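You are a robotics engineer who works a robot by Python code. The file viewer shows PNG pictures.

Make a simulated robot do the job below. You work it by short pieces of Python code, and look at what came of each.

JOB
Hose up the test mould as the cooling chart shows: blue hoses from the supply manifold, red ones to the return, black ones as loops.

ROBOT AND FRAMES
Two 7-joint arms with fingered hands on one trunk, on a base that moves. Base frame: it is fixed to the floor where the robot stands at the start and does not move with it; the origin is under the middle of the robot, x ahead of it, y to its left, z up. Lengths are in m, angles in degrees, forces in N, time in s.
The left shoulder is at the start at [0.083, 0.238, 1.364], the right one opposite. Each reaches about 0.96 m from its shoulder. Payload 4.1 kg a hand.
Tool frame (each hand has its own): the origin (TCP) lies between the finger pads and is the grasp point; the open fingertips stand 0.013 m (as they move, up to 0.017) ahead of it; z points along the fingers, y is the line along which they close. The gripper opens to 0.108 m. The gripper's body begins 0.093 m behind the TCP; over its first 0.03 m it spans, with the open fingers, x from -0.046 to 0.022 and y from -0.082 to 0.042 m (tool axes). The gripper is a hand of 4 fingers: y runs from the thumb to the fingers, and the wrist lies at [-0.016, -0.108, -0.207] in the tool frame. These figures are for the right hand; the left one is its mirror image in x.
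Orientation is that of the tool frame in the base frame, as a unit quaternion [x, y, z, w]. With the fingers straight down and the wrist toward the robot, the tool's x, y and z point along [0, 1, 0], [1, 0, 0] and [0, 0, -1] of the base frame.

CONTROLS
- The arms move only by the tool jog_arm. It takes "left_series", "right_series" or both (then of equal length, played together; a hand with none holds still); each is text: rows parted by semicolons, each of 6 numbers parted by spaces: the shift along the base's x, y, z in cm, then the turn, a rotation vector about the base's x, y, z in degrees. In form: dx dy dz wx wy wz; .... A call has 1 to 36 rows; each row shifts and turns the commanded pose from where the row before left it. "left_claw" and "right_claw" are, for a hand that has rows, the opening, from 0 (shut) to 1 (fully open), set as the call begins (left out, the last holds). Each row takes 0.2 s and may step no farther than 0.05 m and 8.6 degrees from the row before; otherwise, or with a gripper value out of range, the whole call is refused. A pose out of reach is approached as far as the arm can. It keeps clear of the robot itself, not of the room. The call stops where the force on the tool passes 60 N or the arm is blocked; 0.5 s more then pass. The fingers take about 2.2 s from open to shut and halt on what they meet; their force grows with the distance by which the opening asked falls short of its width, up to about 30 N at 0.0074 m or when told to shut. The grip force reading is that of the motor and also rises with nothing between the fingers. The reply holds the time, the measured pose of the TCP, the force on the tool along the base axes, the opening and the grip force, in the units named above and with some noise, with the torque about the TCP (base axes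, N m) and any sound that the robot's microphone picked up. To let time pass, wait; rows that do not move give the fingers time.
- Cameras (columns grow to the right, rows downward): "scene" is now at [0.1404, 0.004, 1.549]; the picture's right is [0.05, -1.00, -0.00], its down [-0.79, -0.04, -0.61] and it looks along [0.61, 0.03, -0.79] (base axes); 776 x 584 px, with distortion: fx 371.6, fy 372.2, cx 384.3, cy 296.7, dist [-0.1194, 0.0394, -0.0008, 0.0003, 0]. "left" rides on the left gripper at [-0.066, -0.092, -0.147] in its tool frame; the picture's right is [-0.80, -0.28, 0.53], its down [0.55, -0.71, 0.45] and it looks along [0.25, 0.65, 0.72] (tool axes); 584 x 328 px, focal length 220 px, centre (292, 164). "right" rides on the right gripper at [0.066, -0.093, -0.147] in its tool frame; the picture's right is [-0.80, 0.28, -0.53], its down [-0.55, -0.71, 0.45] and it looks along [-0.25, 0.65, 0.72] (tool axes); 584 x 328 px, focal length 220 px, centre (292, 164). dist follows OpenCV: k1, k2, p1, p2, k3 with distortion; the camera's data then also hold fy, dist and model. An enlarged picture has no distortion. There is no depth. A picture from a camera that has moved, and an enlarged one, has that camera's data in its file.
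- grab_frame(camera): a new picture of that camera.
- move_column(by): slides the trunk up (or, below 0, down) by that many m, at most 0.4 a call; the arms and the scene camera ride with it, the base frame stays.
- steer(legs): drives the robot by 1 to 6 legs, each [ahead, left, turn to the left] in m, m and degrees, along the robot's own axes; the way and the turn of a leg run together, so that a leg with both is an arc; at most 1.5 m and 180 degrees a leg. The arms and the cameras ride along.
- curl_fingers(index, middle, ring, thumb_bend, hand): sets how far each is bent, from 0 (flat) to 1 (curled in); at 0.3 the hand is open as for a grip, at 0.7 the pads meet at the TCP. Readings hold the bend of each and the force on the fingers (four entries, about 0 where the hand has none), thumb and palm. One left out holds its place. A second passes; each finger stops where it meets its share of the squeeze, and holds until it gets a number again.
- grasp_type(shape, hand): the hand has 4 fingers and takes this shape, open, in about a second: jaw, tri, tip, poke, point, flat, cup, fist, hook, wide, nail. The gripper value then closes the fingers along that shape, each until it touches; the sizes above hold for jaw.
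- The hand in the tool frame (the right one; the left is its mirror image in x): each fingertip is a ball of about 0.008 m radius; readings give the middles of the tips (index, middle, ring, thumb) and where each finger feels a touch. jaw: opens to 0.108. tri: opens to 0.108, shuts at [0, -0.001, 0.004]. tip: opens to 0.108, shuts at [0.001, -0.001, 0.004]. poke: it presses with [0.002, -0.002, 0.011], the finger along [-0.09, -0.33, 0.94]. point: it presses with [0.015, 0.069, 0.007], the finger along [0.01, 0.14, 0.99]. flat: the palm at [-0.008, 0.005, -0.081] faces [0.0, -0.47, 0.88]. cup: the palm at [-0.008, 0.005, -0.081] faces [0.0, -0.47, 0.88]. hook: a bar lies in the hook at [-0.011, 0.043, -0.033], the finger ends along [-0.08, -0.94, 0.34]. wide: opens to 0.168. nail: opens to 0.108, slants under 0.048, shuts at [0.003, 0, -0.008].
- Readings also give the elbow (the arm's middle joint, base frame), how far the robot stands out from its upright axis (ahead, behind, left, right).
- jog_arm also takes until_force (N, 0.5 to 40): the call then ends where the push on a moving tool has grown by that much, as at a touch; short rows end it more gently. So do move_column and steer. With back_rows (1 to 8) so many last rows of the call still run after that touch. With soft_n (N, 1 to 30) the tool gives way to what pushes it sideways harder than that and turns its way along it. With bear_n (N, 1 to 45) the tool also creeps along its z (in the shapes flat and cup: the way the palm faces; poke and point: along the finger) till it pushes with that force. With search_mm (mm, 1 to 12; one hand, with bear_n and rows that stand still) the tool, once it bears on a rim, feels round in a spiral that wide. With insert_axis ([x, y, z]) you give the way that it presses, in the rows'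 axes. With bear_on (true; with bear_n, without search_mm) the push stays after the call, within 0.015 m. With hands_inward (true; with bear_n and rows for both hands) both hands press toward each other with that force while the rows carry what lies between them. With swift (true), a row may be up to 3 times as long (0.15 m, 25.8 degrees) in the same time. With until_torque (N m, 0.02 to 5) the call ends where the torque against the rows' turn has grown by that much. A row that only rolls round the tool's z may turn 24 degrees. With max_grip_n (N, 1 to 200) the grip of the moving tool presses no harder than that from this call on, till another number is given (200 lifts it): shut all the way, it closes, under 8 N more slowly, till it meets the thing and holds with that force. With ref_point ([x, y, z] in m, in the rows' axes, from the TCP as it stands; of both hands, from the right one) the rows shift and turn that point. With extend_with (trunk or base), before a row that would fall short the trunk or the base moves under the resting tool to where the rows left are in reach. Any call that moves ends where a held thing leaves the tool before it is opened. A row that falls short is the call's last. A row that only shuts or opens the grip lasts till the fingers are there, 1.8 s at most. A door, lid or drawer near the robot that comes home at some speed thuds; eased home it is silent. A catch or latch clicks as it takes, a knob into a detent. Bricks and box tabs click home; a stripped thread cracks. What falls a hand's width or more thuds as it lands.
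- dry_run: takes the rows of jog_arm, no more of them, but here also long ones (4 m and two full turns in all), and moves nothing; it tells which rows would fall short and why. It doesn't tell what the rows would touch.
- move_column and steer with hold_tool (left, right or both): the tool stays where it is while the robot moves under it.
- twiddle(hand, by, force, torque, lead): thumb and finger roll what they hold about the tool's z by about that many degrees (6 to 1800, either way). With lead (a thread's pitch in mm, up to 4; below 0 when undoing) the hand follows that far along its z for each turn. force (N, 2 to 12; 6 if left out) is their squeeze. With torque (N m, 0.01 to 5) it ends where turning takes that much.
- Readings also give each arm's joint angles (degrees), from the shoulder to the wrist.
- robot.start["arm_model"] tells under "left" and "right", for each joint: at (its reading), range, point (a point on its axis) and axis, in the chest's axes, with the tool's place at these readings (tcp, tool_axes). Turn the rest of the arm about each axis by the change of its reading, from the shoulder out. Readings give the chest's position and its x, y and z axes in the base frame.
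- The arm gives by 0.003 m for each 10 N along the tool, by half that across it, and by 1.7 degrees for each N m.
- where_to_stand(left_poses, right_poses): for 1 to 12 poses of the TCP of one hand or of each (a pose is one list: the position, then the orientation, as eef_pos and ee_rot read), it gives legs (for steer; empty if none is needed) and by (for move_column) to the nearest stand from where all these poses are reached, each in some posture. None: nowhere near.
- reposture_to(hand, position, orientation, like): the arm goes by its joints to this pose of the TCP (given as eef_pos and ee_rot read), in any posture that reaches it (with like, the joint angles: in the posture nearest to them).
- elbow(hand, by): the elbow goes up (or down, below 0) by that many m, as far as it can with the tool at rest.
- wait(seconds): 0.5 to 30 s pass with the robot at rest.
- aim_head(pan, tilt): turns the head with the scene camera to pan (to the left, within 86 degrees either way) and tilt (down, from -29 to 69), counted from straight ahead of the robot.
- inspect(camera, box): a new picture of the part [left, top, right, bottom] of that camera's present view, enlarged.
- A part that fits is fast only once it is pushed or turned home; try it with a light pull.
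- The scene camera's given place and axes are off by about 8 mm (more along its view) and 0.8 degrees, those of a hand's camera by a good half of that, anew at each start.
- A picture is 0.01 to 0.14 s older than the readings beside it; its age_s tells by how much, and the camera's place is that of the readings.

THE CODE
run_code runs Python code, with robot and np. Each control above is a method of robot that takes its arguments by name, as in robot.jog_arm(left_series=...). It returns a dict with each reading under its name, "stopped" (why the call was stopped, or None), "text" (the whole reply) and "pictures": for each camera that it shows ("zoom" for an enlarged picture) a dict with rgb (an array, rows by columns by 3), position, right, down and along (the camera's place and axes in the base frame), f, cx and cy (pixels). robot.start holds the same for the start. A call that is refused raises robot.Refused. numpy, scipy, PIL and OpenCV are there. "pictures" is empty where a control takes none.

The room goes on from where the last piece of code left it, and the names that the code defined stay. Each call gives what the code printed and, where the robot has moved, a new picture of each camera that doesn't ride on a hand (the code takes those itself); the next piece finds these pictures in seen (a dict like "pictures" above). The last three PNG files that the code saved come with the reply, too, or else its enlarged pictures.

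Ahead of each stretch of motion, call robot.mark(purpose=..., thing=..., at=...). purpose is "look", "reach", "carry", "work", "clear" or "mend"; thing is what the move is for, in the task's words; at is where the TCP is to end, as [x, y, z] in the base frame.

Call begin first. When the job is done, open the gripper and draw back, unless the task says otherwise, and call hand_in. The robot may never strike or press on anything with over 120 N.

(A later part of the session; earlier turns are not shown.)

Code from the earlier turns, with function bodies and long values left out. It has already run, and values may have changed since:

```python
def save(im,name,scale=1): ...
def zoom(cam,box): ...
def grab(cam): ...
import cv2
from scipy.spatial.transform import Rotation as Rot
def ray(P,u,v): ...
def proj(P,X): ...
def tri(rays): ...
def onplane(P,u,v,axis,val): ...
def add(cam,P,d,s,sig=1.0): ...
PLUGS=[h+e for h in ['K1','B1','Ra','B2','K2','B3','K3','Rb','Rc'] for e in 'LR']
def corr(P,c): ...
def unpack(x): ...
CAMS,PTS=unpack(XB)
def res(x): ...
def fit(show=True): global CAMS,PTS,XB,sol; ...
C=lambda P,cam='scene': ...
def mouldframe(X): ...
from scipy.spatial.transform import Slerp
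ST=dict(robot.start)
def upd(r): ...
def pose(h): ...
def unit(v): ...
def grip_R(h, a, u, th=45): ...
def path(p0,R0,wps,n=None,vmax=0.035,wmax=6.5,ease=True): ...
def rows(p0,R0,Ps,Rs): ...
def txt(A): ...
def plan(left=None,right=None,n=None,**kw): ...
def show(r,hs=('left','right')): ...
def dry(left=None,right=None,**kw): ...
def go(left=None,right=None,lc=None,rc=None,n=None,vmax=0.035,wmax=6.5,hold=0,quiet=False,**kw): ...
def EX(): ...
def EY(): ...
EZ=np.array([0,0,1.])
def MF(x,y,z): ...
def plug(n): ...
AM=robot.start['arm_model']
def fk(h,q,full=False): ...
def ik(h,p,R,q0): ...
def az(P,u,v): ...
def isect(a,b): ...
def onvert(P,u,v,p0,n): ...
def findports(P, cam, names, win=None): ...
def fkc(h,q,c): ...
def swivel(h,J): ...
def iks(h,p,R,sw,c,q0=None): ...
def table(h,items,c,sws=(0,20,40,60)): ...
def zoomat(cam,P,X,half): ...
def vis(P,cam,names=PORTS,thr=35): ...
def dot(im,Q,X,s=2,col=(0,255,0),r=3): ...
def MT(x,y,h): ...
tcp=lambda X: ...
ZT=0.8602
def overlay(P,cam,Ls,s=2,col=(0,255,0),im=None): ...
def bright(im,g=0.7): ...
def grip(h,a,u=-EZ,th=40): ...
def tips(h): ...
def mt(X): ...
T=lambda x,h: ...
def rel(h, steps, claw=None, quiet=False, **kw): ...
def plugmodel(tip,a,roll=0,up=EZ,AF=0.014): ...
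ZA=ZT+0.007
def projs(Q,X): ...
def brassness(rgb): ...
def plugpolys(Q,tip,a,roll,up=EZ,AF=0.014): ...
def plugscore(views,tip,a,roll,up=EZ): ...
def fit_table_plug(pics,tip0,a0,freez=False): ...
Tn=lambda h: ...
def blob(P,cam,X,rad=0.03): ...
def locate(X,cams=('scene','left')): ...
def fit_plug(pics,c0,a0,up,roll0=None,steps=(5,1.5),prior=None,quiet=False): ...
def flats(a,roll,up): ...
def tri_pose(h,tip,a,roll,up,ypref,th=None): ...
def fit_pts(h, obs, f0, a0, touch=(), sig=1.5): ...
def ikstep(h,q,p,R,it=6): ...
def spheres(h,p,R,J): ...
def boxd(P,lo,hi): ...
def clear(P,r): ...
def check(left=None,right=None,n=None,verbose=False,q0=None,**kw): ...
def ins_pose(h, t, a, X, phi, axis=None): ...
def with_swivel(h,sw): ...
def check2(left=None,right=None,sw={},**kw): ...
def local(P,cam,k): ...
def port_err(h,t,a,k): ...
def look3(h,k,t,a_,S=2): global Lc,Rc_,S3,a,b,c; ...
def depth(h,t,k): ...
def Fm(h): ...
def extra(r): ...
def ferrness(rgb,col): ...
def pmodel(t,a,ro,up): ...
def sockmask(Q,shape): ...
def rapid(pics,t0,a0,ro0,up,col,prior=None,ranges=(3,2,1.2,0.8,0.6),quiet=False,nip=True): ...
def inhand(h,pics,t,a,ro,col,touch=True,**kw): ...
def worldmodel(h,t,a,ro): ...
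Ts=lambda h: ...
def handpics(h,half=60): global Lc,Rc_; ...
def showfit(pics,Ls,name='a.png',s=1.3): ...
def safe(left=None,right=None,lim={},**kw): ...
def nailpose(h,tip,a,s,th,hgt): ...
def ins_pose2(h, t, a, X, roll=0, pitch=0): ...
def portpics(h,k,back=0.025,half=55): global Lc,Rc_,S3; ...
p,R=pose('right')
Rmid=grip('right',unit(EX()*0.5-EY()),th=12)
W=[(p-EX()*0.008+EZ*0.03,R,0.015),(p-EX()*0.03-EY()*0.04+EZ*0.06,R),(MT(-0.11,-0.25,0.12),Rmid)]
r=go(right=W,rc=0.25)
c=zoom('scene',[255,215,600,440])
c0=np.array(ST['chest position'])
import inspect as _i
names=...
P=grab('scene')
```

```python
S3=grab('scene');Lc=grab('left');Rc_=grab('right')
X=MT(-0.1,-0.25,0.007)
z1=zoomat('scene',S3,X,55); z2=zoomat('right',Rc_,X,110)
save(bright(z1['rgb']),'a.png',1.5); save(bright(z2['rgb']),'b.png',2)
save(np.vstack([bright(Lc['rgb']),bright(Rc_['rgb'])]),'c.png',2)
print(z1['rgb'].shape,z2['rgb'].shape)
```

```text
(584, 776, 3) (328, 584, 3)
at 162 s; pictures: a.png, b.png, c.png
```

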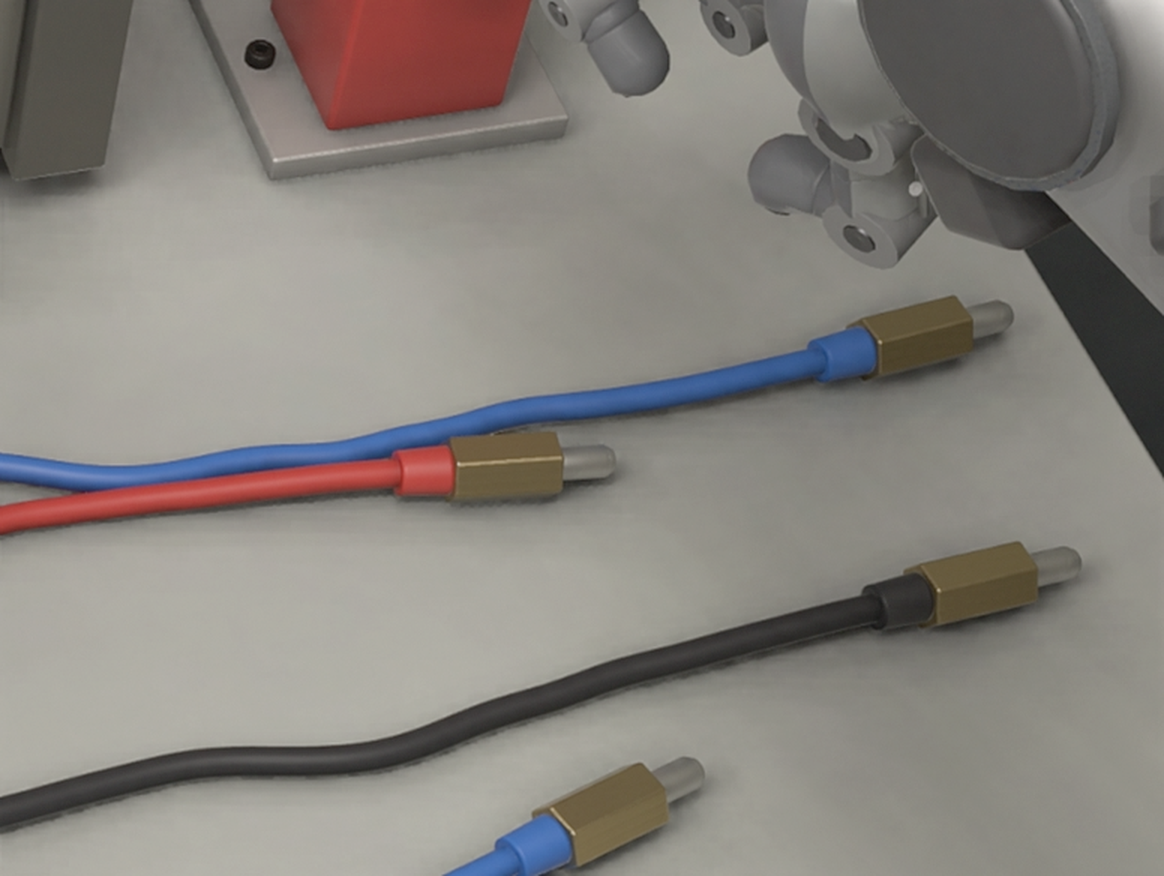

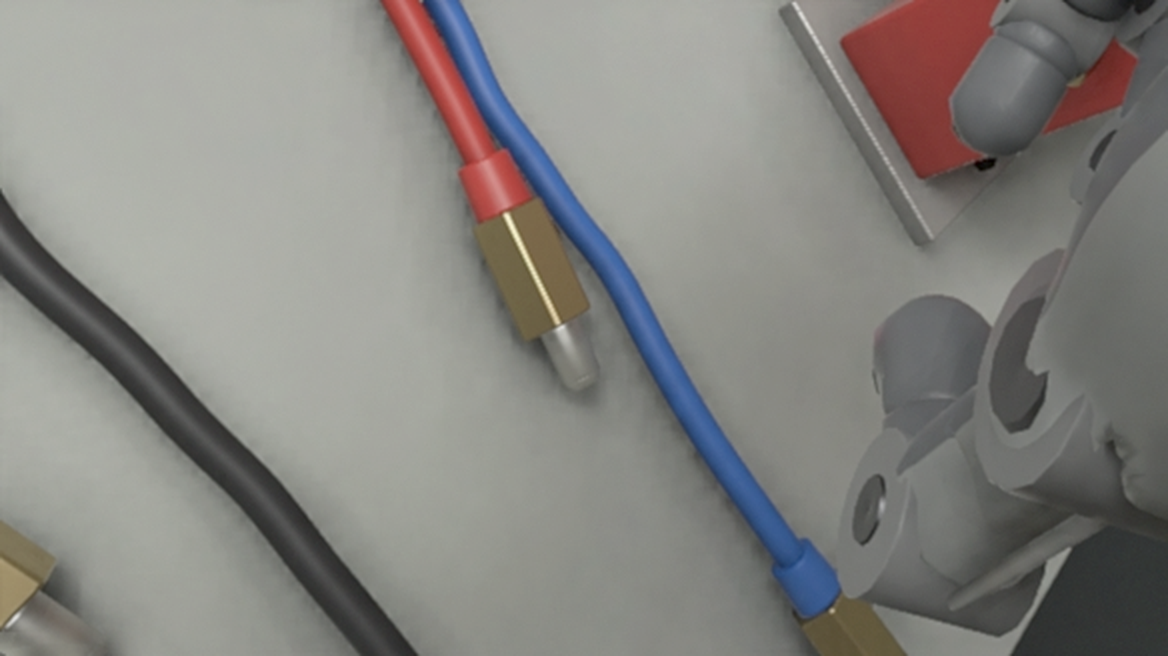

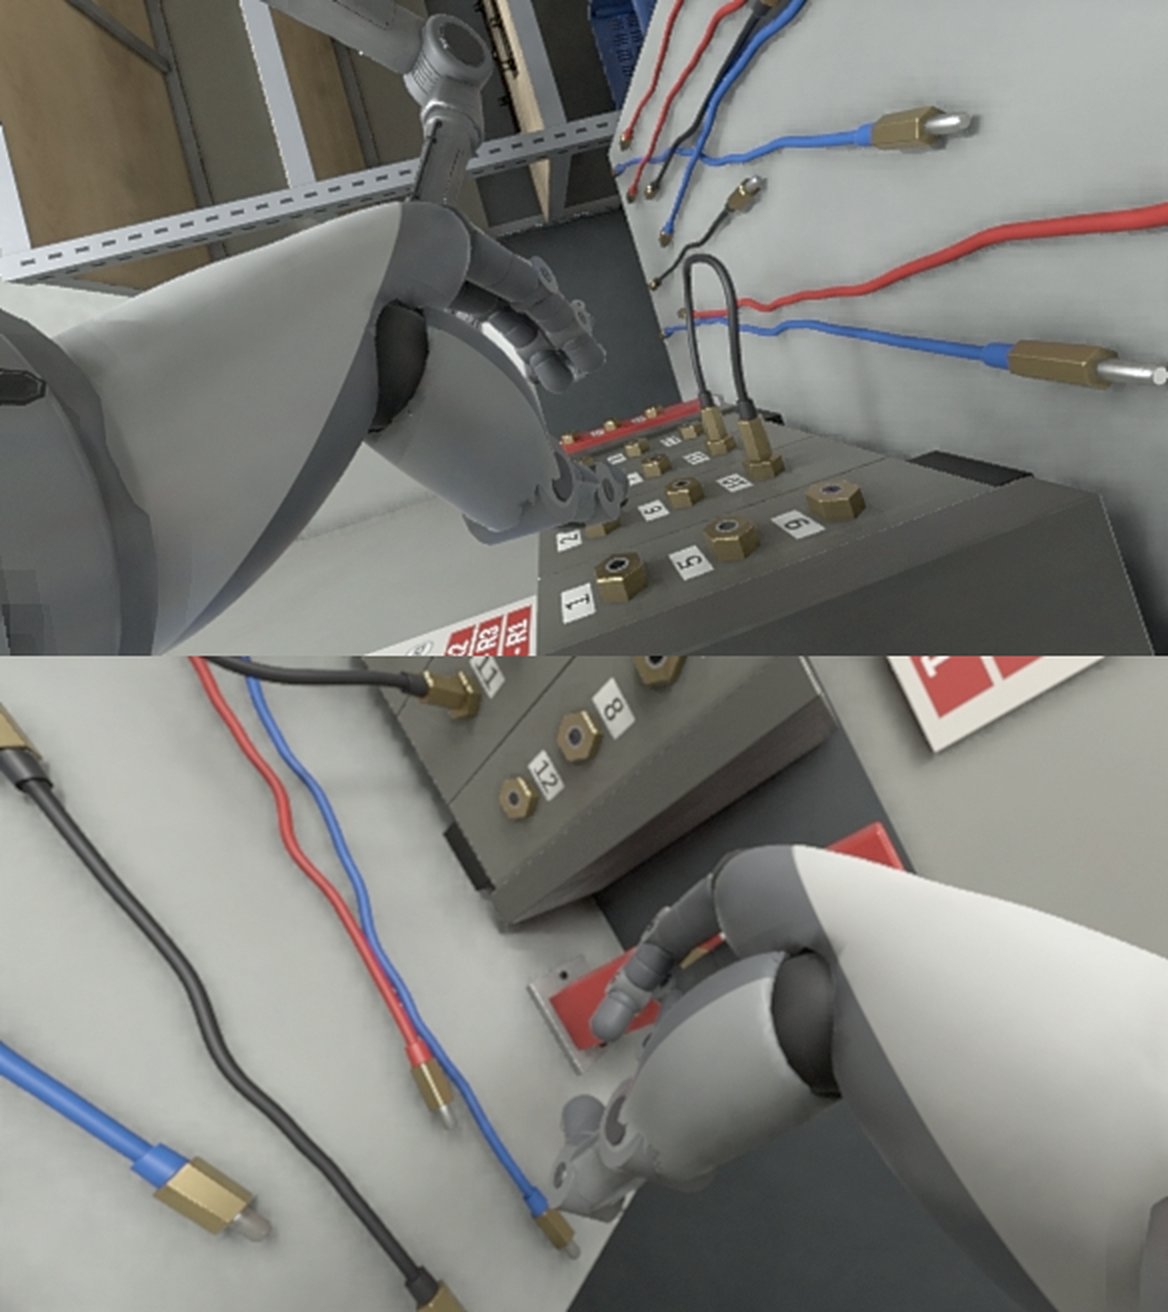

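```python
def frames():
    global S3,Lc,Rc_,FR
    S3=grab('scene');Lc=grab('left');Rc_=grab('right'); FR={'scene':S3,'left':Lc,'right':Rc_}
def zm(cam,X,rad=0.045):
    P=FR[cam]; Q=C(P,cam); d=(X-Q['position'])@Q['along']; half=max(P['f']*rad/d*(1.33 if cam=='scene' else 1.78),40 if cam=='scene' else 45)
    return zoomat(cam,P,X,min(half,200))
def loc(n,cams=('scene',),t0=None,a0=None,show_=True,name='a.png'):
    t,a=plug(n)
    if t0 is not None: t,a=t0,a0
    pics=[(zm(c,t-a*0.027),c) for c in cams]
    P,c=pics[0]; u=blob(P,c,t-a*0.027,0.03)
    if u is not None: cc=onplane(C(P,c),*u,2,ZA); t=cc+a*0.027
    t=np.array([t[0],t[1],ZA])
    t,a=fit_table_plug(pics,t,a); PTS[n+'.t']=t; PTS[n+'.f']=t-a*0.052
    if show_: showfit(pics,plugmodel(t,a),name)
    return pics
frames()
t,a=plug('RaR'); 
for cams in (('scene',),('right',),('scene','right')): pics=loc('RaR',cams)
pics2=loc('B1R',('scene','right'),show_=False); loc('RaL',('scene',),name='b.png'); loc('B1L',('scene','left'),name='c.png')
Q=C(z2,'right')
for u,v in [(445,15),(500,115),(550,190),(600,255),(640,315),(690,415),(740,490)]:
    print(mt(onplane(Q,u/2,v/2,2,ZT+0.004)).round(4))
print(mt(PTS['RaR.t']),mt(PTS['RaR.f']))
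```

```text
plug centre [-0.1033 -0.2306  0.007 ] yaw -96.1 score 414
plug centre [-0.1032 -0.2318  0.007 ] yaw -96.5 score 493
plug centre [-0.1033 -0.2314  0.007 ] yaw -96.3 score 886
plug centre [-0.0837 -0.3447  0.007 ] yaw -82.7 score 858
plug centre [-0.0897  0.2749  0.007 ] yaw 89.4 score 417
plug centre [-0.0445  0.1602  0.007 ] yaw 81.2 score 1289
[-0.0881 -0.1753  0.004 ]
[-0.0892 -0.2003  0.004 ]
[-0.0883 -0.2202  0.004 ]
[-0.086  -0.2386  0.004 ]
[-0.0852 -0.2551  0.004 ]
[-0.0874 -0.2804  0.004 ]
[-0.0864 -0.3015  0.004 ]
[-0.1062 -0.2582  0.007 ] [-0.1006 -0.2066  0.007 ]
at 162 s; pictures: a.png, b.png, c.png
```

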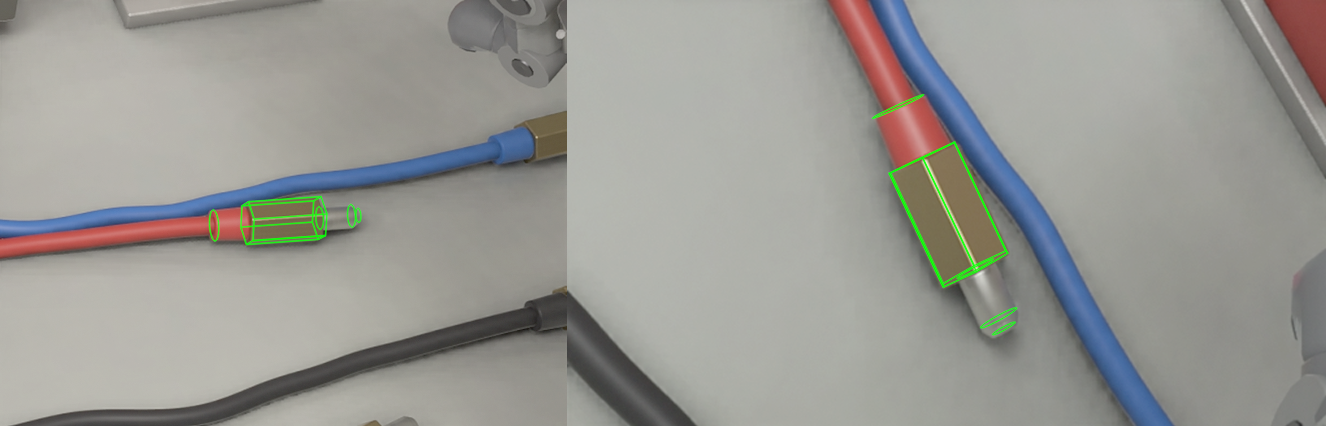

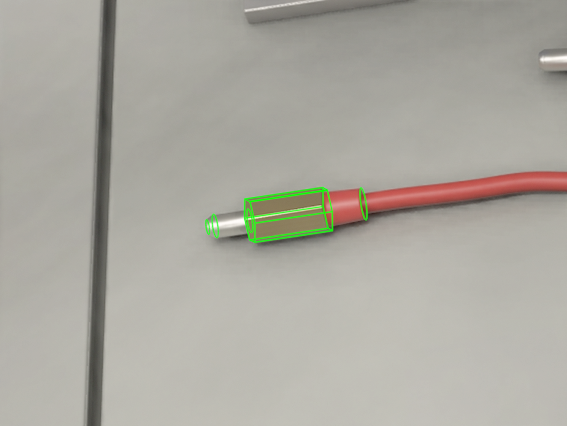

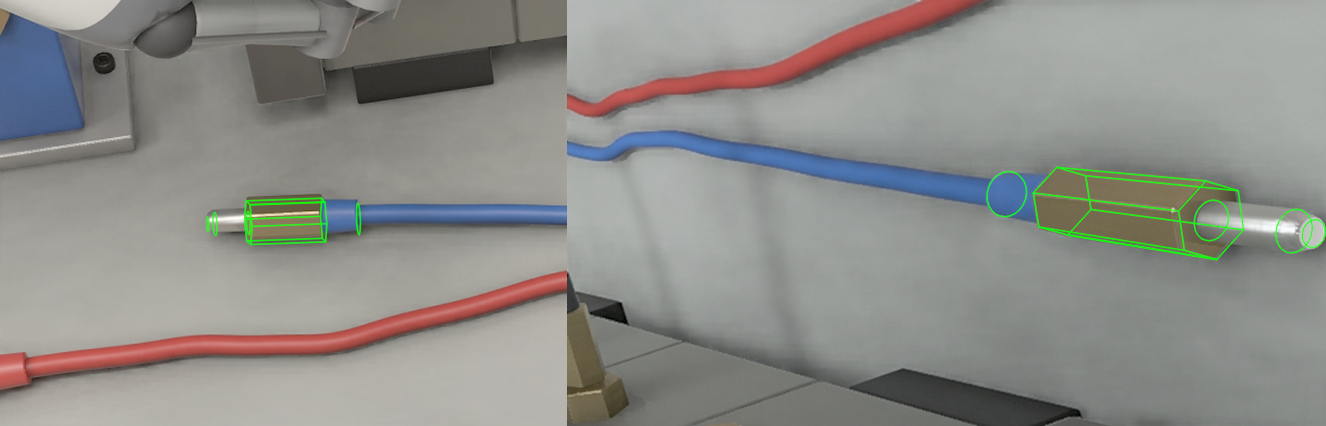

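```python
def topdown(name='a.png',xr=(-0.42,0.03),yr=(-0.42,0.42),ppm=1700,h=0.004,draw=None):
    global S3
    S3=grab('scene'); ys=np.arange(yr[1],yr[0],-1/ppm); xs=np.arange(xr[1],xr[0],-1/ppm)
    Y,X=np.meshgrid(ys,xs); W=MT(0,0,h)+X[...,None]*EX()+Y[...,None]*EY(); out=np.zeros(X.shape+(3,),np.uint8); done=np.zeros(X.shape,bool)
    for yc in (0.27,0.0,-0.27):
        for xc in (-0.3,-0.1):
            Z=zoomat('scene',S3,MT(xc,yc,h),135); uv=projs(C(Z),W.reshape(-1,3)).reshape(X.shape+(2,)).astype(np.float32)
            ok=(uv[...,0]>1)&(uv[...,0]<774)&(uv[...,1]>1)&(uv[...,1]<582)&~done
            im=cv2.remap(Z['rgb'],uv[...,0],uv[...,1],cv2.INTER_LINEAR); out[ok]=im[ok]; done|=ok
    out=bright(out,0.8).copy(); px=lambda x,y:(int((yr[1]-y)*ppm),int((xr[1]-x)*ppm))
    for x in np.arange(-0.4,0.01,0.05):
        for y in np.arange(-0.4,0.41,0.05): cv2.drawMarker(out,px(x,y),(0,130,0),cv2.MARKER_CROSS,6,1)
        cv2.putText(out,'%.2f'%x,(2,px(x,0)[1]+4),0,0.45,(0,100,0),1)
    for y in np.arange(-0.4,0.41,0.1): cv2.putText(out,'%.1f'%y,(px(0,y)[0]-14,out.shape[0]-6),0,0.5,(0,100,0),1)
    save(out,name)
topdown()
```

```text
at 162 s; pictures: a.png
```

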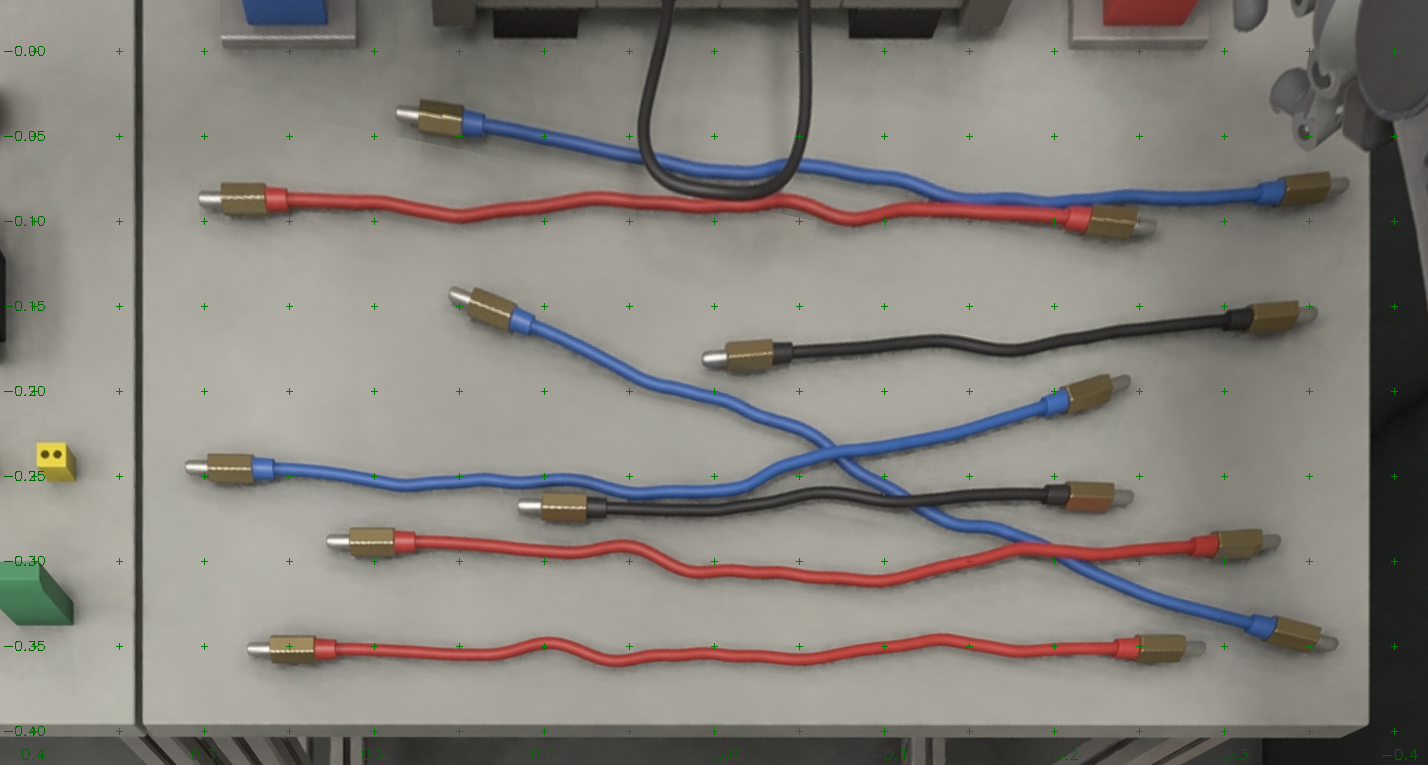

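```python
src=_i.getsource(check).replace("    for h in o: print('  ',h,'end q',st[h][2].round(),'elbow',st[h][-1])","    for h in o: print('  ',h,'end q',st[h][2].round(),'elbow',st[h][-1].round(3))\n    return st")
exec(src)
import copy
class Sim:
    def __enter__(s): s.old=copy.deepcopy(ST); return s
    def __exit__(s,*a): ST.clear(); ST.update(s.old)
    def go(s,left=None,right=None,**kw):
        st=check(left,right,**kw)
        for h in st: ST[h+'_eef_pos']=st[h][0]; ST[h+'_ee_rot']=st[h][1].as_quat(); ST[h+'_joint angles']=st[h][2]
    def sw(s,h,sw): ST[h+'_joint angles']=with_swivel(h,sw)
def held(h,tip,a,pR=None):
    p,R=pR or pose(h); return R.inv().apply(tip-p),R.inv().apply(a)
def yawed(R,deg): return Rot.from_rotvec(EZ*np.radians(deg))*R
print(robot.start['stands out'], AM['left']['range'])
tL,aL=plug('RaL'); tR,aR=plug('RaR'); tR=tR-EX()*0.022
hl=nailpose('left',tL,aL,0.045,12,0.026); hr=nailpose('right',tR,aR,0.045,12,0.026)
gl=nailpose('left',tL,aL,0.045,12,0.009); gr=nailpose('right',tR,aR,0.045,12,0.009)
HL=held('left',tL,aL,gl); HR=held('right',tR,aR,gr); print(HL,HR)
il=ins_pose2('left',*HL,PTS['12']-EX()*0.01); ir=ins_pose2('right',*HR,PTS['R3']-EX()*0.01)
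c=np.array(ST['chest position'])
for d in ([0,0,0],[0.05,0,0],[0,0,-0.08],[0.05,0,-0.05]):
    print(d); table('left',[('RaL',*gl),('12',*ins_pose2('left',*HL,PTS['12']+EX()*0.03))],c+d); table('right',[('RaR',*gr),('R3',*ins_pose2('right',*HR,PTS['R3']+EX()*0.03))],c+d)
print(swivel('left',fk('left',ST['left_joint angles'],True)[2]),swivel('right',fk('right',ST['right_joint angles'],True)[2]))
with Sim() as s:
    s.go(left=[(MT(-0.10,0.22,0.13),Slerp([0,1],Rot.concatenate([pose('left')[1],hl[1]]))(0.7)),hl],right=[hr])
    s.go(left=[gl],right=[gr])
    s.go(left=[(MT(-0.19,0.245,0.035),gl[1]),(MT(-0.16,0.10,0.15),yawed(gl[1],-40)),(il[0]-EX()*0.03+EZ*0.04,il[1]),il],right=[(MT(-0.20,-0.205,0.035),gr[1]),(MT(-0.17,-0.22,0.15),yawed(gr[1],45)),(ir[0]-EX()*0.03+EZ*0.04,ir[1]),ir])
```

```text
[0.642, 0.289, 0.634, 0.586] [[-66.0, 170.0], [-23.0, 147.0], [-147.0, 147.0], [2.0, 144.0], [-164.0, 164.0], [-115.0, 115.0], [-172.0, 172.0]]
(array([0.0419, 0.0011, 0.0038]), array([0.9777, 0.0259, 0.2084])) (array([-0.0419,  0.0011,  0.0038]), array([-0.9777,  0.0259,  0.2084]))
[0, 0, 0]
l RaL    |    j2   21 E(0.21 0.40 1.01) |    j2   33 E(0.24 0.47 1.02) |    j6   38 E(0.27 0.53 1.05) |    j6   39 E(0.31 0.57 1.10)
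l 12     | XX j2    9 E(0.39 0.25 1.24) | XX j2    9 E(0.39 0.25 1.24) | XX j2    9 E(0.39 0.24 1.24) | XX j2   10 E(0.39 0.25 1.23)
r RaR    |    j2   26 E(0.19 -0.06 1.00) |    j2   39 E(0.19 -0.14 1.01) |    j6   47 E(0.20 -0.21 1.04) |    j6   49 E(0.23 -0.27 1.09)
r R3     |    j6   23 E(0.41 -0.14 1.19) |    j6   25 E(0.40 -0.15 1.19) |    j6   28 E(0.40 -0.17 1.19) |    j6   33 E(0.39 -0.19 1.20)
[0.05, 0, 0]
l RaL    |    j2   22 E(0.22 0.41 0.99) |    j2   35 E(0.25 0.48 1.00) |    j6   34 E(0.29 0.55 1.04) |    j6   34 E(0.34 0.59 1.09)
l 12     |    j2    5 E(0.41 0.25 1.17) |    j2   10 E(0.42 0.28 1.17) |    j2   15 E(0.44 0.30 1.17) |    j2   20 E(0.45 0.32 1.19)
r RaR    |    j2   25 E(0.19 -0.06 0.98) |    j2   39 E(0.19 -0.14 1.00) |    j4   43 E(0.21 -0.22 1.03) |    j4   41 E(0.24 -0.28 1.08)
r R3     |    j6   12 E(0.41 -0.13 1.12) |    j6   18 E(0.39 -0.17 1.12) |    j6   25 E(0.38 -0.21 1.13) |    j6   35 E(0.38 -0.25 1.16)
[0, 0, -0.08]
l RaL    |    j2   21 E(0.23 0.40 0.93) |    j6   29 E(0.26 0.47 0.95) |    j6   27 E(0.29 0.54 0.98) |    j6   29 E(0.33 0.58 1.04)
l 12     |    j2    8 E(0.40 0.24 1.18) |    j2   10 E(0.40 0.25 1.18) |    j2   12 E(0.41 0.26 1.18) |    j2   15 E(0.41 0.27 1.18)
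r RaR    |    j2   27 E(0.21 -0.07 0.93) |    j6   35 E(0.21 -0.15 0.94) |    j6   36 E(0.22 -0.23 0.98) |    j6   39 E(0.24 -0.29 1.03)
r R3     |    j6   12 E(0.41 -0.14 1.11) |    j6   16 E(0.39 -0.17 1.11) |    j6   21 E(0.39 -0.20 1.11) |    j6   29 E(0.38 -0.23 1.14)
[0.05, 0, -0.05]
l RaL    |    j2   21 E(0.23 0.40 0.94) |    j6   29 E(0.26 0.48 0.96) |    j6   27 E(0.30 0.55 0.99) |    j6   27 E(0.35 0.60 1.05)
l 12     |    j2    5 E(0.41 0.25 1.12) |    j2   11 E(0.42 0.28 1.12) |    j2   17 E(0.44 0.31 1.13) |    j2   23 E(0.47 0.34 1.15)
r RaR    |    j2   25 E(0.21 -0.06 0.94) |    j6   37 E(0.21 -0.15 0.95) |    j4   36 E(0.22 -0.23 0.99) |    j4   34 E(0.25 -0.30 1.05)
r R3     |    j6    6 E(0.41 -0.14 1.07) |    j6   13 E(0.40 -0.18 1.08) |    j6   21 E(0.38 -0.23 1.09) |    j6   32 E(0.38 -0.27 1.13)
88.21631781642057 41.27857161350942
27 rows; near: {'l table': (7, 26, 11), 'l manif': (38, 26, 2), 'r table': (7, 26, 11)} ik err {'left': np.float64(0.2), 'right': np.float64(0.1)} joint margin {'left': (32, np.int64(4)), 'right': (38, np.int64(4))} TCP gap max 0.478
   left end q [ 33.  27. -56.  92.   1. -80.  63.] elbow [0.297 0.557 1.077]
   right end q [ 14.  17. -16.  95.  -6. -71.  24.] elbow [ 0.193 -0.148  1.012]
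2 rows; near: {'l table': (-9, 1, 11), 'l manif': (38, 0, 2), 'r table': (-9, 1, 11)} ik err {'left': np.float64(0.1), 'right': np.float64(0.1)} joint margin {'left': (36, np.int64(6)), 'right': (40, np.int64(2))} TCP gap max 0.478
   left end q [ 32.  26. -57.  90.   0. -78.  64.] elbow [0.293 0.554 1.073]
   right end q [ 14.  17. -16.  92.  -7. -69.  25.] elbow [ 0.19  -0.145  1.01 ]
22 rows; near: {'l table': (-7, 0, 11), 'l mould': (21, 21, 10), 'r table': (-5, 0, 11), 'r manif': (19, 21, 10), 'r shelf': (-5, 17, 22), 'arms': (38, 20, [2, 2])} ik err {'left': np.float64(0.1), 'right': np.float64(0.0)} joint margin {'left': (22, np.int64(2)), 'right': (23, np.int64(4))} TCP gap max 0.475
   left end q [ 69.  -1. -68.  46.  75. -44. -36.] elbow [0.418 0.317 1.221]
   right end q [ 42.  40. -21.  63.  83. -81. -87.] elbow [ 0.338 -0.249  1.17 ]
at 162 s; pictures: none, as the robot has not moved
```

```python
def simcol(dz):
    ST['chest position']=np.array(ST['chest position'])+[0,0,dz]
    for h in ('left','right'): ST[h+'_eef_pos']=np.array(ST[h+'_eef_pos'])+[0,0,dz]
def reachd(h):
    J=fk(h,ST[h+'_joint angles'],True)[2]; return round(float(np.linalg.norm(J[6][0]-J[1][0])),3),round(swivel(h,J))
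for dz,swr in ((-0.085,None),(-0.085,5)):
  with Sim() as s:
    print('-----',dz,swr)
    simcol(dz)
    s.go(left=[(MT(-0.10,0.22,0.09),Slerp([0,1],Rot.concatenate([pose('left')[1],hl[1]]))(0.7)),hl],right=[hr])
    s.go(left=[gl],right=[gr])
    if swr is not None: s.sw('right',swr)
    print(reachd('left'),reachd('right'))
    s.go(left=[(MT(-0.19,0.245,0.035),gl[1]),(MT(-0.15,0.10,0.14),yawed(gl[1],-35)),(il[0]-EX()*0.03+EZ*0.04,il[1]),il],right=[(MT(-0.20,-0.205,0.035),gr[1]),(MT(-0.13,-0.21,0.14),yawed(gr[1],40)),(ir[0]-EX()*0.03+EZ*0.04,ir[1]),ir])
    print(reachd('left'),reachd('right'))
    s.go(left=[(il[0]+EX()*0.036,il[1])],right=[(ir[0]+EX()*0.036,ir[1])])
    print(reachd('left'),reachd('right'))
```

```text
----- -0.085 None
27 rows; near: {'l table': (7, 26, 11), 'l manif': (38, 26, 2), 'l left things': (25, 2, 29), 'r table': (7, 26, 11), 'r shelf': (49, 0, 22)} ik err {'left': np.float64(0.2), 'right': np.float64(0.1)} joint margin {'left': (25, np.int64(6)), 'right': (30, np.int64(6))} TCP gap max 0.478
   left end q [ 40.  33. -58. 104.  10. -90.  66.] elbow [0.333 0.585 1.04 ]
   right end q [ 18.  22. -16. 105.  -1. -85.  24.] elbow [ 0.22  -0.172  0.946]
2 rows; near: {'l table': (-9, 1, 11), 'l manif': (38, 0, 2), 'r table': (-9, 1, 11)} ik err {'left': np.float64(0.1), 'right': np.float64(0.1)} joint margin {'left': (26, np.int64(6)), 'right': (32, np.int64(6))} TCP gap max 0.478
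   left end q [ 39.  32. -59. 102.   9. -88.  66.] elbow [0.329 0.583 1.034]
   right end q [ 17.  21. -17. 103.  -1. -82.  25.] elbow [ 0.214 -0.17   0.942]
(0.559, 59) (0.547, 25)
22 rows; near: {'l table': (-7, 0, 11), 'l mould': (21, 21, 10), 'r table': (-5, 0, 11), 'r manif': (19, 21, 10), 'r shelf': (4, 16, 22), 'arms': (38, 20, [2, 2])} ik err {'left': np.float64(0.0), 'right': np.float64(0.0)} joint margin {'left': (12, np.int64(6)), 'right': (20, np.int64(4))} TCP gap max 0.475
   left end q [ 73.   4. -64.  59.  72. -51. -27.] elbow [0.439 0.347 1.166]
   right end q [ 43.  40. -13.  72.  80. -90. -79.] elbow [ 0.341 -0.255  1.095]
(0.723, 76) (0.665, 52)
3 rows; near: {'l mould': (-13, 2, 10), 'r mould': (39, 2, 5), 'r manif': (-11, 2, 16), 'r shelf': (47, 0, 22), 'arms': (38, 0, [2, 2])} ik err {'left': np.float64(0.1), 'right': np.float64(0.0)} joint margin {'left': (22, np.int64(2)), 'right': (25, np.int64(6))} TCP gap max 0.145
   left end q [ 77.  -1. -61.  42.  80. -51. -40.] elbow [0.433 0.303 1.187]
   right end q [ 50.  38. -15.  59.  79. -89. -85.] elbow [ 0.376 -0.229  1.122]
(0.751, 82) (0.697, 53)
----- -0.085 5
27 rows; near: {'l table': (7, 26, 11), 'l manif': (38, 26, 2), 'l left things': (25, 2, 29), 'r table': (7, 26, 11), 'r shelf': (49, 0, 22)} ik err {'left': np.float64(0.2), 'right': np.float64(0.1)} joint margin {'left': (25, np.int64(6)), 'right': (30, np.int64(6))} TCP gap max 0.478
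   left end q [ 40.  33. -58. 104.  10. -90.  66.] elbow [0.333 0.585 1.04 ]
   right end q [ 18.  22. -16. 105.  -1. -85.  24.] elbow [ 0.22  -0.172  0.946]
2 rows; near: {'l table': (-9, 1, 11), 'l manif': (38, 0, 2), 'r table': (-9, 1, 11)} ik err {'left': np.float64(0.1), 'right': np.float64(0.1)} joint margin {'left': (26, np.int64(6)), 'right': (32, np.int64(6))} TCP gap max 0.478
   left end q [ 39.  32. -59. 102.   9. -88.  66.] elbow [0.329 0.583 1.034]
   right end q [ 17.  21. -17. 103.  -1. -82.  25.] elbow [ 0.214 -0.17   0.942]
right swivel 25 -> 5 elbow [ 0.2137 -0.1704  0.9422] [ 0.2142 -0.0871  0.9227] [ 18.   7.  -4. 101. -10. -81.   9.]
(0.559, 59) (0.547, 5)
22 rows; near: {'l table': (-7, 0, 11), 'l mould': (21, 21, 10), 'r table': (-5, 0, 11), 'r manif': (19, 21, 10), 'arms': (38, 20, [2, 2])} ik err {'left': np.float64(0.0), 'right': np.float64(0.0)} joint margin {'left': (12, np.int64(6)), 'right': (11, np.int64(6))} TCP gap max 0.475
   left end q [ 73.   4. -64.  59.  72. -51. -27.] elbow [0.439 0.347 1.166]
   right end q [  42.   32.    1.   71.   68. -100.  -82.] elbow [ 0.351 -0.214  1.069]
(0.723, 76) (0.665, 33)
3 rows; near: {'l mould': (-13, 2, 10), 'r mould': (39, 2, 5), 'r manif': (-11, 2, 16), 'arms': (38, 0, [2, 2])} ik err {'left': np.float64(0.1), 'right': np.float64(0.0)} joint margin {'left': (22, np.int64(2)), 'right': (16, np.int64(6))} TCP gap max 0.145
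   left end q [ 77.  -1. -61.  42.  80. -51. -40.] elbow [0.433 0.303 1.187]
   right end q [ 50.  31.  -2.  57.  67. -96. -87.] elbow [ 0.383 -0.198  1.104]
(0.751, 82) (0.697, 35)
at 162 s; pictures: none, as the robot has not moved
```

```python
TH=15; SS=0.046
hl=nailpose('left',tL,aL,SS,TH,0.026); hr=nailpose('right',tR,aR,SS,TH,0.026)
gl=nailpose('left',tL,aL,SS,TH,0.008); gr=nailpose('right',tR,aR,SS,TH,0.008)
HL=held('left',tL,aL,gl); HR=held('right',tR,aR,gr)
il=ins_pose2('left',*HL,PTS['12']-EX()*0.01); ir=ins_pose2('right',*HR,PTS['R3']-EX()*0.01)
for dz,swr in ((0,None),(-0.04,None),(-0.04,8)):
  with Sim() as s:
    print('-----',dz,swr)
    simcol(dz)
    s.go(left=[(MT(-0.10,0.22,0.10),Slerp([0,1],Rot.concatenate([pose('left')[1],hl[1]]))(0.7)),hl],right=[hr])
    if swr is not None: s.sw('right',swr)
    s.go(left=[(MT(-0.19,0.245,0.035),gl[1]),(MT(-0.14,0.10,0.14),yawed(gl[1],-35)),(il[0]-EX()*0.03+EZ*0.04,il[1]),il],right=[(MT(-0.20,-0.205,0.035),gr[1]),(MT(-0.11,-0.20,0.14),yawed(gr[1],30)),(ir[0]-EX()*0.02+EZ*0.04,ir[1]),ir])
    print(reachd('left'),reachd('right'))
    s.go(left=[(il[0]+EX()*0.036,il[1])],right=[(ir[0]+EX()*0.036,ir[1])])
    print(reachd('left'),reachd('right'))
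```

```text
----- 0 None
26 rows; near: {'l table': (7, 25, 11), 'l manif': (38, 25, 2), 'r table': (7, 25, 11)} ik err {'left': np.float64(0.2), 'right': np.float64(0.1)} joint margin {'left': (33, np.int64(6)), 'right': (38, np.int64(4))} TCP gap max 0.477
   left end q [ 31.  23. -53.  90.  -3. -82.  58.] elbow [0.288 0.536 1.063]
   right end q [ 15.  17. -17.  94.  -9. -72.  25.] elbow [ 0.195 -0.146  1.012]
22 rows; near: {'l table': (7, 0, 11), 'l mould': (24, 21, 9), 'r table': (8, 0, 11), 'r manif': (24, 21, 10), 'r shelf': (1, 17, 22), 'arms': (38, 20, [2, 2])} ik err {'left': np.float64(0.1), 'right': np.float64(0.0)} joint margin {'left': (21, np.int64(6)), 'right': (31, np.int64(4))} TCP gap max 0.475
   left end q [ 67.  -1. -66.  51.  67. -43. -33.] elbow [0.415 0.327 1.207]
   right end q [ 39.  40. -21.  66.  83. -78. -88.] elbow [ 0.326 -0.256  1.163]
(0.743, 71) (0.686, 60)
3 rows; near: {'l mould': (-10, 2, 9), 'r mould': (40, 2, 5), 'r manif': (-10, 2, 9), 'r shelf': (46, 0, 22), 'arms': (38, 0, [2, 2])} ik err {'left': np.float64(1.8), 'right': np.float64(0.0)} joint margin {'left': (12, np.int64(2)), 'right': (37, np.int64(6))} TCP gap max 0.145
   left end q [ 75. -11. -62.  21.  86. -42. -58.] elbow [0.401 0.248 1.251]
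   right end q [ 47.  37. -22.  52.  83. -78. -94.] elbow [ 0.367 -0.224  1.187]
(0.769, 145) (0.717, 63)
----- -0.04 None
26 rows; near: {'l table': (7, 25, 11), 'l manif': (38, 25, 2), 'r table': (7, 25, 11)} ik err {'left': np.float64(0.2), 'right': np.float64(0.1)} joint margin {'left': (28, np.int64(6)), 'right': (37, np.int64(6))} TCP gap max 0.477
   left end q [ 36.  27. -57.  97.   3. -87.  61.] elbow [0.313 0.559 1.051]
   right end q [ 16.  19. -18.  99.  -6. -78.  24.] elbow [ 0.206 -0.157  0.98 ]
22 rows; near: {'l table': (7, 0, 11), 'l mould': (24, 21, 9), 'r table': (8, 0, 11), 'r manif': (24, 21, 10), 'r shelf': (2, 16, 22), 'arms': (38, 20, [2, 2])} ik err {'left': np.float64(0.0), 'right': np.float64(0.0)} joint margin {'left': (15, np.int64(6)), 'right': (27, np.int64(4))} TCP gap max 0.475
   left end q [ 69.   3. -67.  57.  67. -46. -27.] elbow [0.428 0.344 1.185]
   right end q [ 40.  41. -17.  71.  82. -83. -84.] elbow [ 0.326 -0.261  1.127]
(0.729, 74) (0.672, 56)
3 rows; near: {'l mould': (-10, 2, 9), 'r mould': (40, 2, 5), 'r manif': (-10, 2, 9), 'r shelf': (41, 0, 22), 'arms': (38, 0, [2, 2])} ik err {'left': np.float64(0.1), 'right': np.float64(0.0)} joint margin {'left': (20, np.int64(2)), 'right': (32, np.int64(6))} TCP gap max 0.145
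   left end q [ 74.  -3. -64.  39.  77. -45. -43.] elbow [0.423 0.298 1.208]
   right end q [ 47.  38. -18.  58.  81. -82. -89.] elbow [ 0.364 -0.233  1.15 ]
(0.757, 81) (0.703, 58)
----- -0.04 8
26 rows; near: {'l table': (7, 25, 11), 'l manif': (38, 25, 2), 'r table': (7, 25, 11)} ik err {'left': np.float64(0.2), 'right': np.float64(0.1)} joint margin {'left': (28, np.int64(6)), 'right': (37, np.int64(6))} TCP gap max 0.477
   left end q [ 36.  27. -57.  97.   3. -87.  61.] elbow [0.313 0.559 1.051]
   right end q [ 16.  19. -18.  99.  -6. -78.  24.] elbow [ 0.206 -0.157  0.98 ]
right swivel 23 -> 8 elbow [ 0.2064 -0.1575  0.9797] [ 0.204  -0.0956  0.9647] [ 16.   9.  -7.  98. -12. -77.  12.]
22 rows; near: {'l table': (7, 0, 11), 'l mould': (24, 21, 9), 'r table': (8, 0, 11), 'r manif': (24, 21, 10), 'r shelf': (45, 18, 22), 'arms': (38, 20, [2, 2])} ik err {'left': np.float64(0.0), 'right': np.float64(0.0)} joint margin {'left': (15, np.int64(6)), 'right': (21, np.int64(6))} TCP gap max 0.475
   left end q [ 69.   3. -67.  57.  67. -46. -27.] elbow [0.428 0.344 1.185]
   right end q [ 39.  34.  -6.  70.  72. -90. -85.] elbow [ 0.331 -0.23   1.103]
(0.729, 74) (0.672, 42)
3 rows; near: {'l mould': (-10, 2, 9), 'r mould': (40, 2, 5), 'r manif': (-10, 2, 9), 'arms': (38, 0, [2, 2])} ik err {'left': np.float64(0.1), 'right': np.float64(0.0)} joint margin {'left': (20, np.int64(2)), 'right': (26, np.int64(6))} TCP gap max 0.145
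   left end q [ 74.  -3. -64.  39.  77. -45. -43.] elbow [0.423 0.298 1.208]
   right end q [ 46.  33.  -8.  57.  71. -88. -91.] elbow [ 0.367 -0.21   1.134]
(0.757, 81) (0.703, 43)
at 162 s; pictures: none, as the robot has not moved
```

```python
tL,aL=plug('RaL'); tR,aR=plug('RaR')
hl=nailpose('left',tL,aL,SS,TH,0.026)
robot.mark(purpose='reach',thing='red hose, both plugs',at=[float(v) for v in hl[0]])
upd(robot.grasp_type(shape='nail',hand='left'))
r=upd(robot.move_column(by=-0.05)); show(r)
aH=unit(aR+(-EY())); Rh=grip('right',aH,th=TH); nrm=np.cross(EZ,aR)
idx=tR-aR*0.034+nrm*0.0165; idx[2]=ZT+0.0175
ti=np.array([0.0021,0.0185,-0.0072]); ph=idx-Rh.apply(ti)
print(mt(idx),mt(ph))
L=[(MT(-0.10,0.22,0.09),Slerp([0,1],Rot.concatenate([pose('left')[1],hl[1]]))(0.7)),(hl[0]+EZ*0.012,hl[1]),(hl[0],hl[1],0.008)]
Rr=[(ph+EZ*0.016,Rh),(ph+EZ*0.008,Rh,0.008)]
safe(L,Rr)
r=go(L,Rr,lc=0.22,rc=0.2)
print('idx',mt(tips('right')[0]),'thumb',mt(tips('right')[1]),'left tips',[mt(t) for t in tips('left')],ST['left_fingertips'],ST['right_fingertips'])
frames(); ims=[bright(zm(c,X,0.04)['rgb']) for c,X in (('left',tL-aL*0.035),('right',tR-aR*0.035))]; save(np.hstack(ims),'a.png',1.3)
```

```text
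t 164.0 stopped: None
  left [0.6669 0.2151 0.9978] F [0.3, 0.2, 0.2] T [0.01, -0.03, -0.04] w 0.1038 g 0.0 ff [0.0, 0.1, 0.0, 0.0, 0.0, 0.1] q [58.9, 45.7, -81.1, 76.6, -17.9, 41.2, 4.1]
  right [ 0.6472 -0.1671  0.9313] F [-1.8, -0.5, 0.4] T [0.0, 0.02, -0.05] w 0.0269 g 0.0 ff [0.0, 0.1, 0.1, 0.0, 0.0, 0.0] q [18.0, 36.1, -12.4, 106.1, 32.8, -71.2, -5.5]
[-0.0861 -0.2263  0.0175] [-0.1045 -0.2287  0.0102]
28 rows; near: {'l table': (7, 27, 11), 'l manif': (38, 25, 2), 'r table': (6, 27, 11)} ik err {'left': np.float64(0.2), 'right': np.float64(0.1)} joint margin {'left': (26, np.int64(6)), 'right': (37, np.int64(6))} TCP gap max 0.489
   left end q [ 36.  28. -56.  98.   4. -88.  61.] elbow [0.315 0.561 1.044]
   right end q [ 19.  21. -17.  97.  -2. -77.  21.] elbow [ 0.221 -0.168  0.98 ]
t 170.6 stopped: None
  left [0.6473 0.3458 0.8797] F [1.3, 0.3, 0.6] T [0.01, 0.01, -0.03] w 0.0239 g 0.2 ff [0.0, 0.0, 0.0, 0.0, 0.0, 0.0] q [35.9, 27.1, -55.3, 97.0, 3.1, -87.9, 60.1]
  right [ 0.6545 -0.1423  0.8761] F [-0.4, 0.0, 1.0] T [0.0, -0.03, 0.03] w 0.0213 g 0.1 ff [0.1, 0.1, 0.0, 0.1, 0.0, 0.0] q [18.6, 20.9, -16.6, 96.7, -2.6, -75.9, 21.1]
  > left joints allow a turn about the tool's z of: [230.0, -100.0]
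  > right joints allow a turn about the tool's z of: [160.0, -220.0]
  err left [1.7545 0.8156 0.2987] 0.44
  err right [ 1.5535  1.1241 -2.3128] 0.4
idx [-0.0853 -0.2254  0.022 ] thumb [-0.1216 -0.2236  0.0238] left tips [array([-0.0679,  0.2566,  0.0271]), array([-0.108 ,  0.2581,  0.0278])] [[-0.002, 0.0201, -0.0076], [0.0104, -0.0038, -0.0516], [0.0273, -0.0077, -0.06], [0.0005, -0.0199, -0.0093]] [[0.0023, 0.0177, -0.0061], [-0.0092, -0.0037, -0.0503], [-0.0278, -0.0076, -0.06], [0.0001, -0.0185, -0.0091]]
at 171 s; pictures: scene, a.png
```

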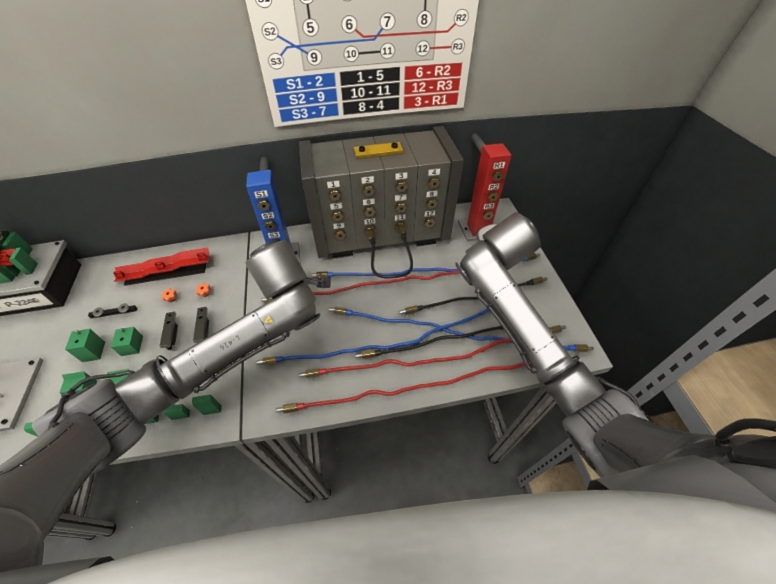

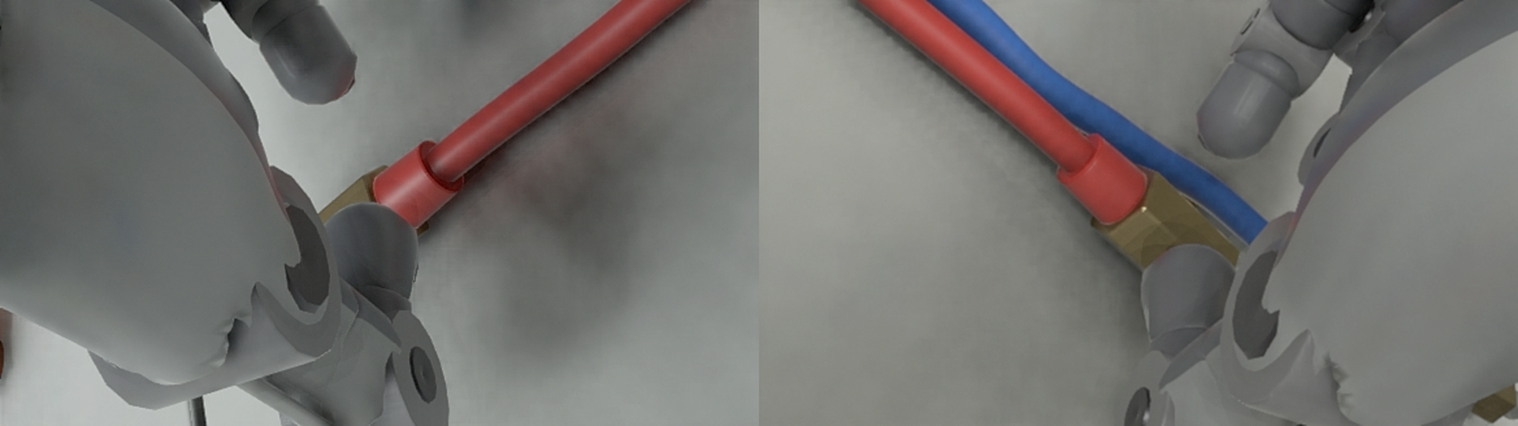

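```python
robot.mark(purpose='work',thing='red hose plug, slide it clear of the blue hose',at=[float(v) for v in pose('right')[0]-EX()*0.026-EZ*0.007])
r=rel('right',[(0,0,-4),(-3,0,-0.5),(-5,0,0),(-5,0,-1),(-5,0,-1.5),(-5,0,0),(-3,0,0)],claw=0.2)
print('idx',mt(tips('right')[0]),'thumb',mt(tips('right')[1]))
frames(); z=zm('right',tR-aR*0.035-EX()*0.02,0.04); z2=zm('left',tR-aR*0.035-EX()*0.02,0.04); z3=zm('scene',tR-aR*0.035-EX()*0.02,0.06)
save(bright(z['rgb']),'a.png',2); save(bright(z3['rgb']),'b.png',1)
```

```text
t 172.3 stopped: None
  right [ 0.6283 -0.1441  0.871 ] F [-0.2, 1.3, -0.2] T [-0.01, 0.01, -0.03] w 0.0216 g 0.0 ff [0.2, 0.0, 0.1, 0.0, 0.1, 0.0] q [14.8, 21.0, -16.6, 101.0, -3.6, -76.4, 21.2]
  > right joints allow a turn about the tool's z of: [170.0, -230.0]
idx [-0.1115 -0.226   0.017 ] thumb [-0.1478 -0.2242  0.0186]
at 172 s; pictures: scene, a.png, b.png
```

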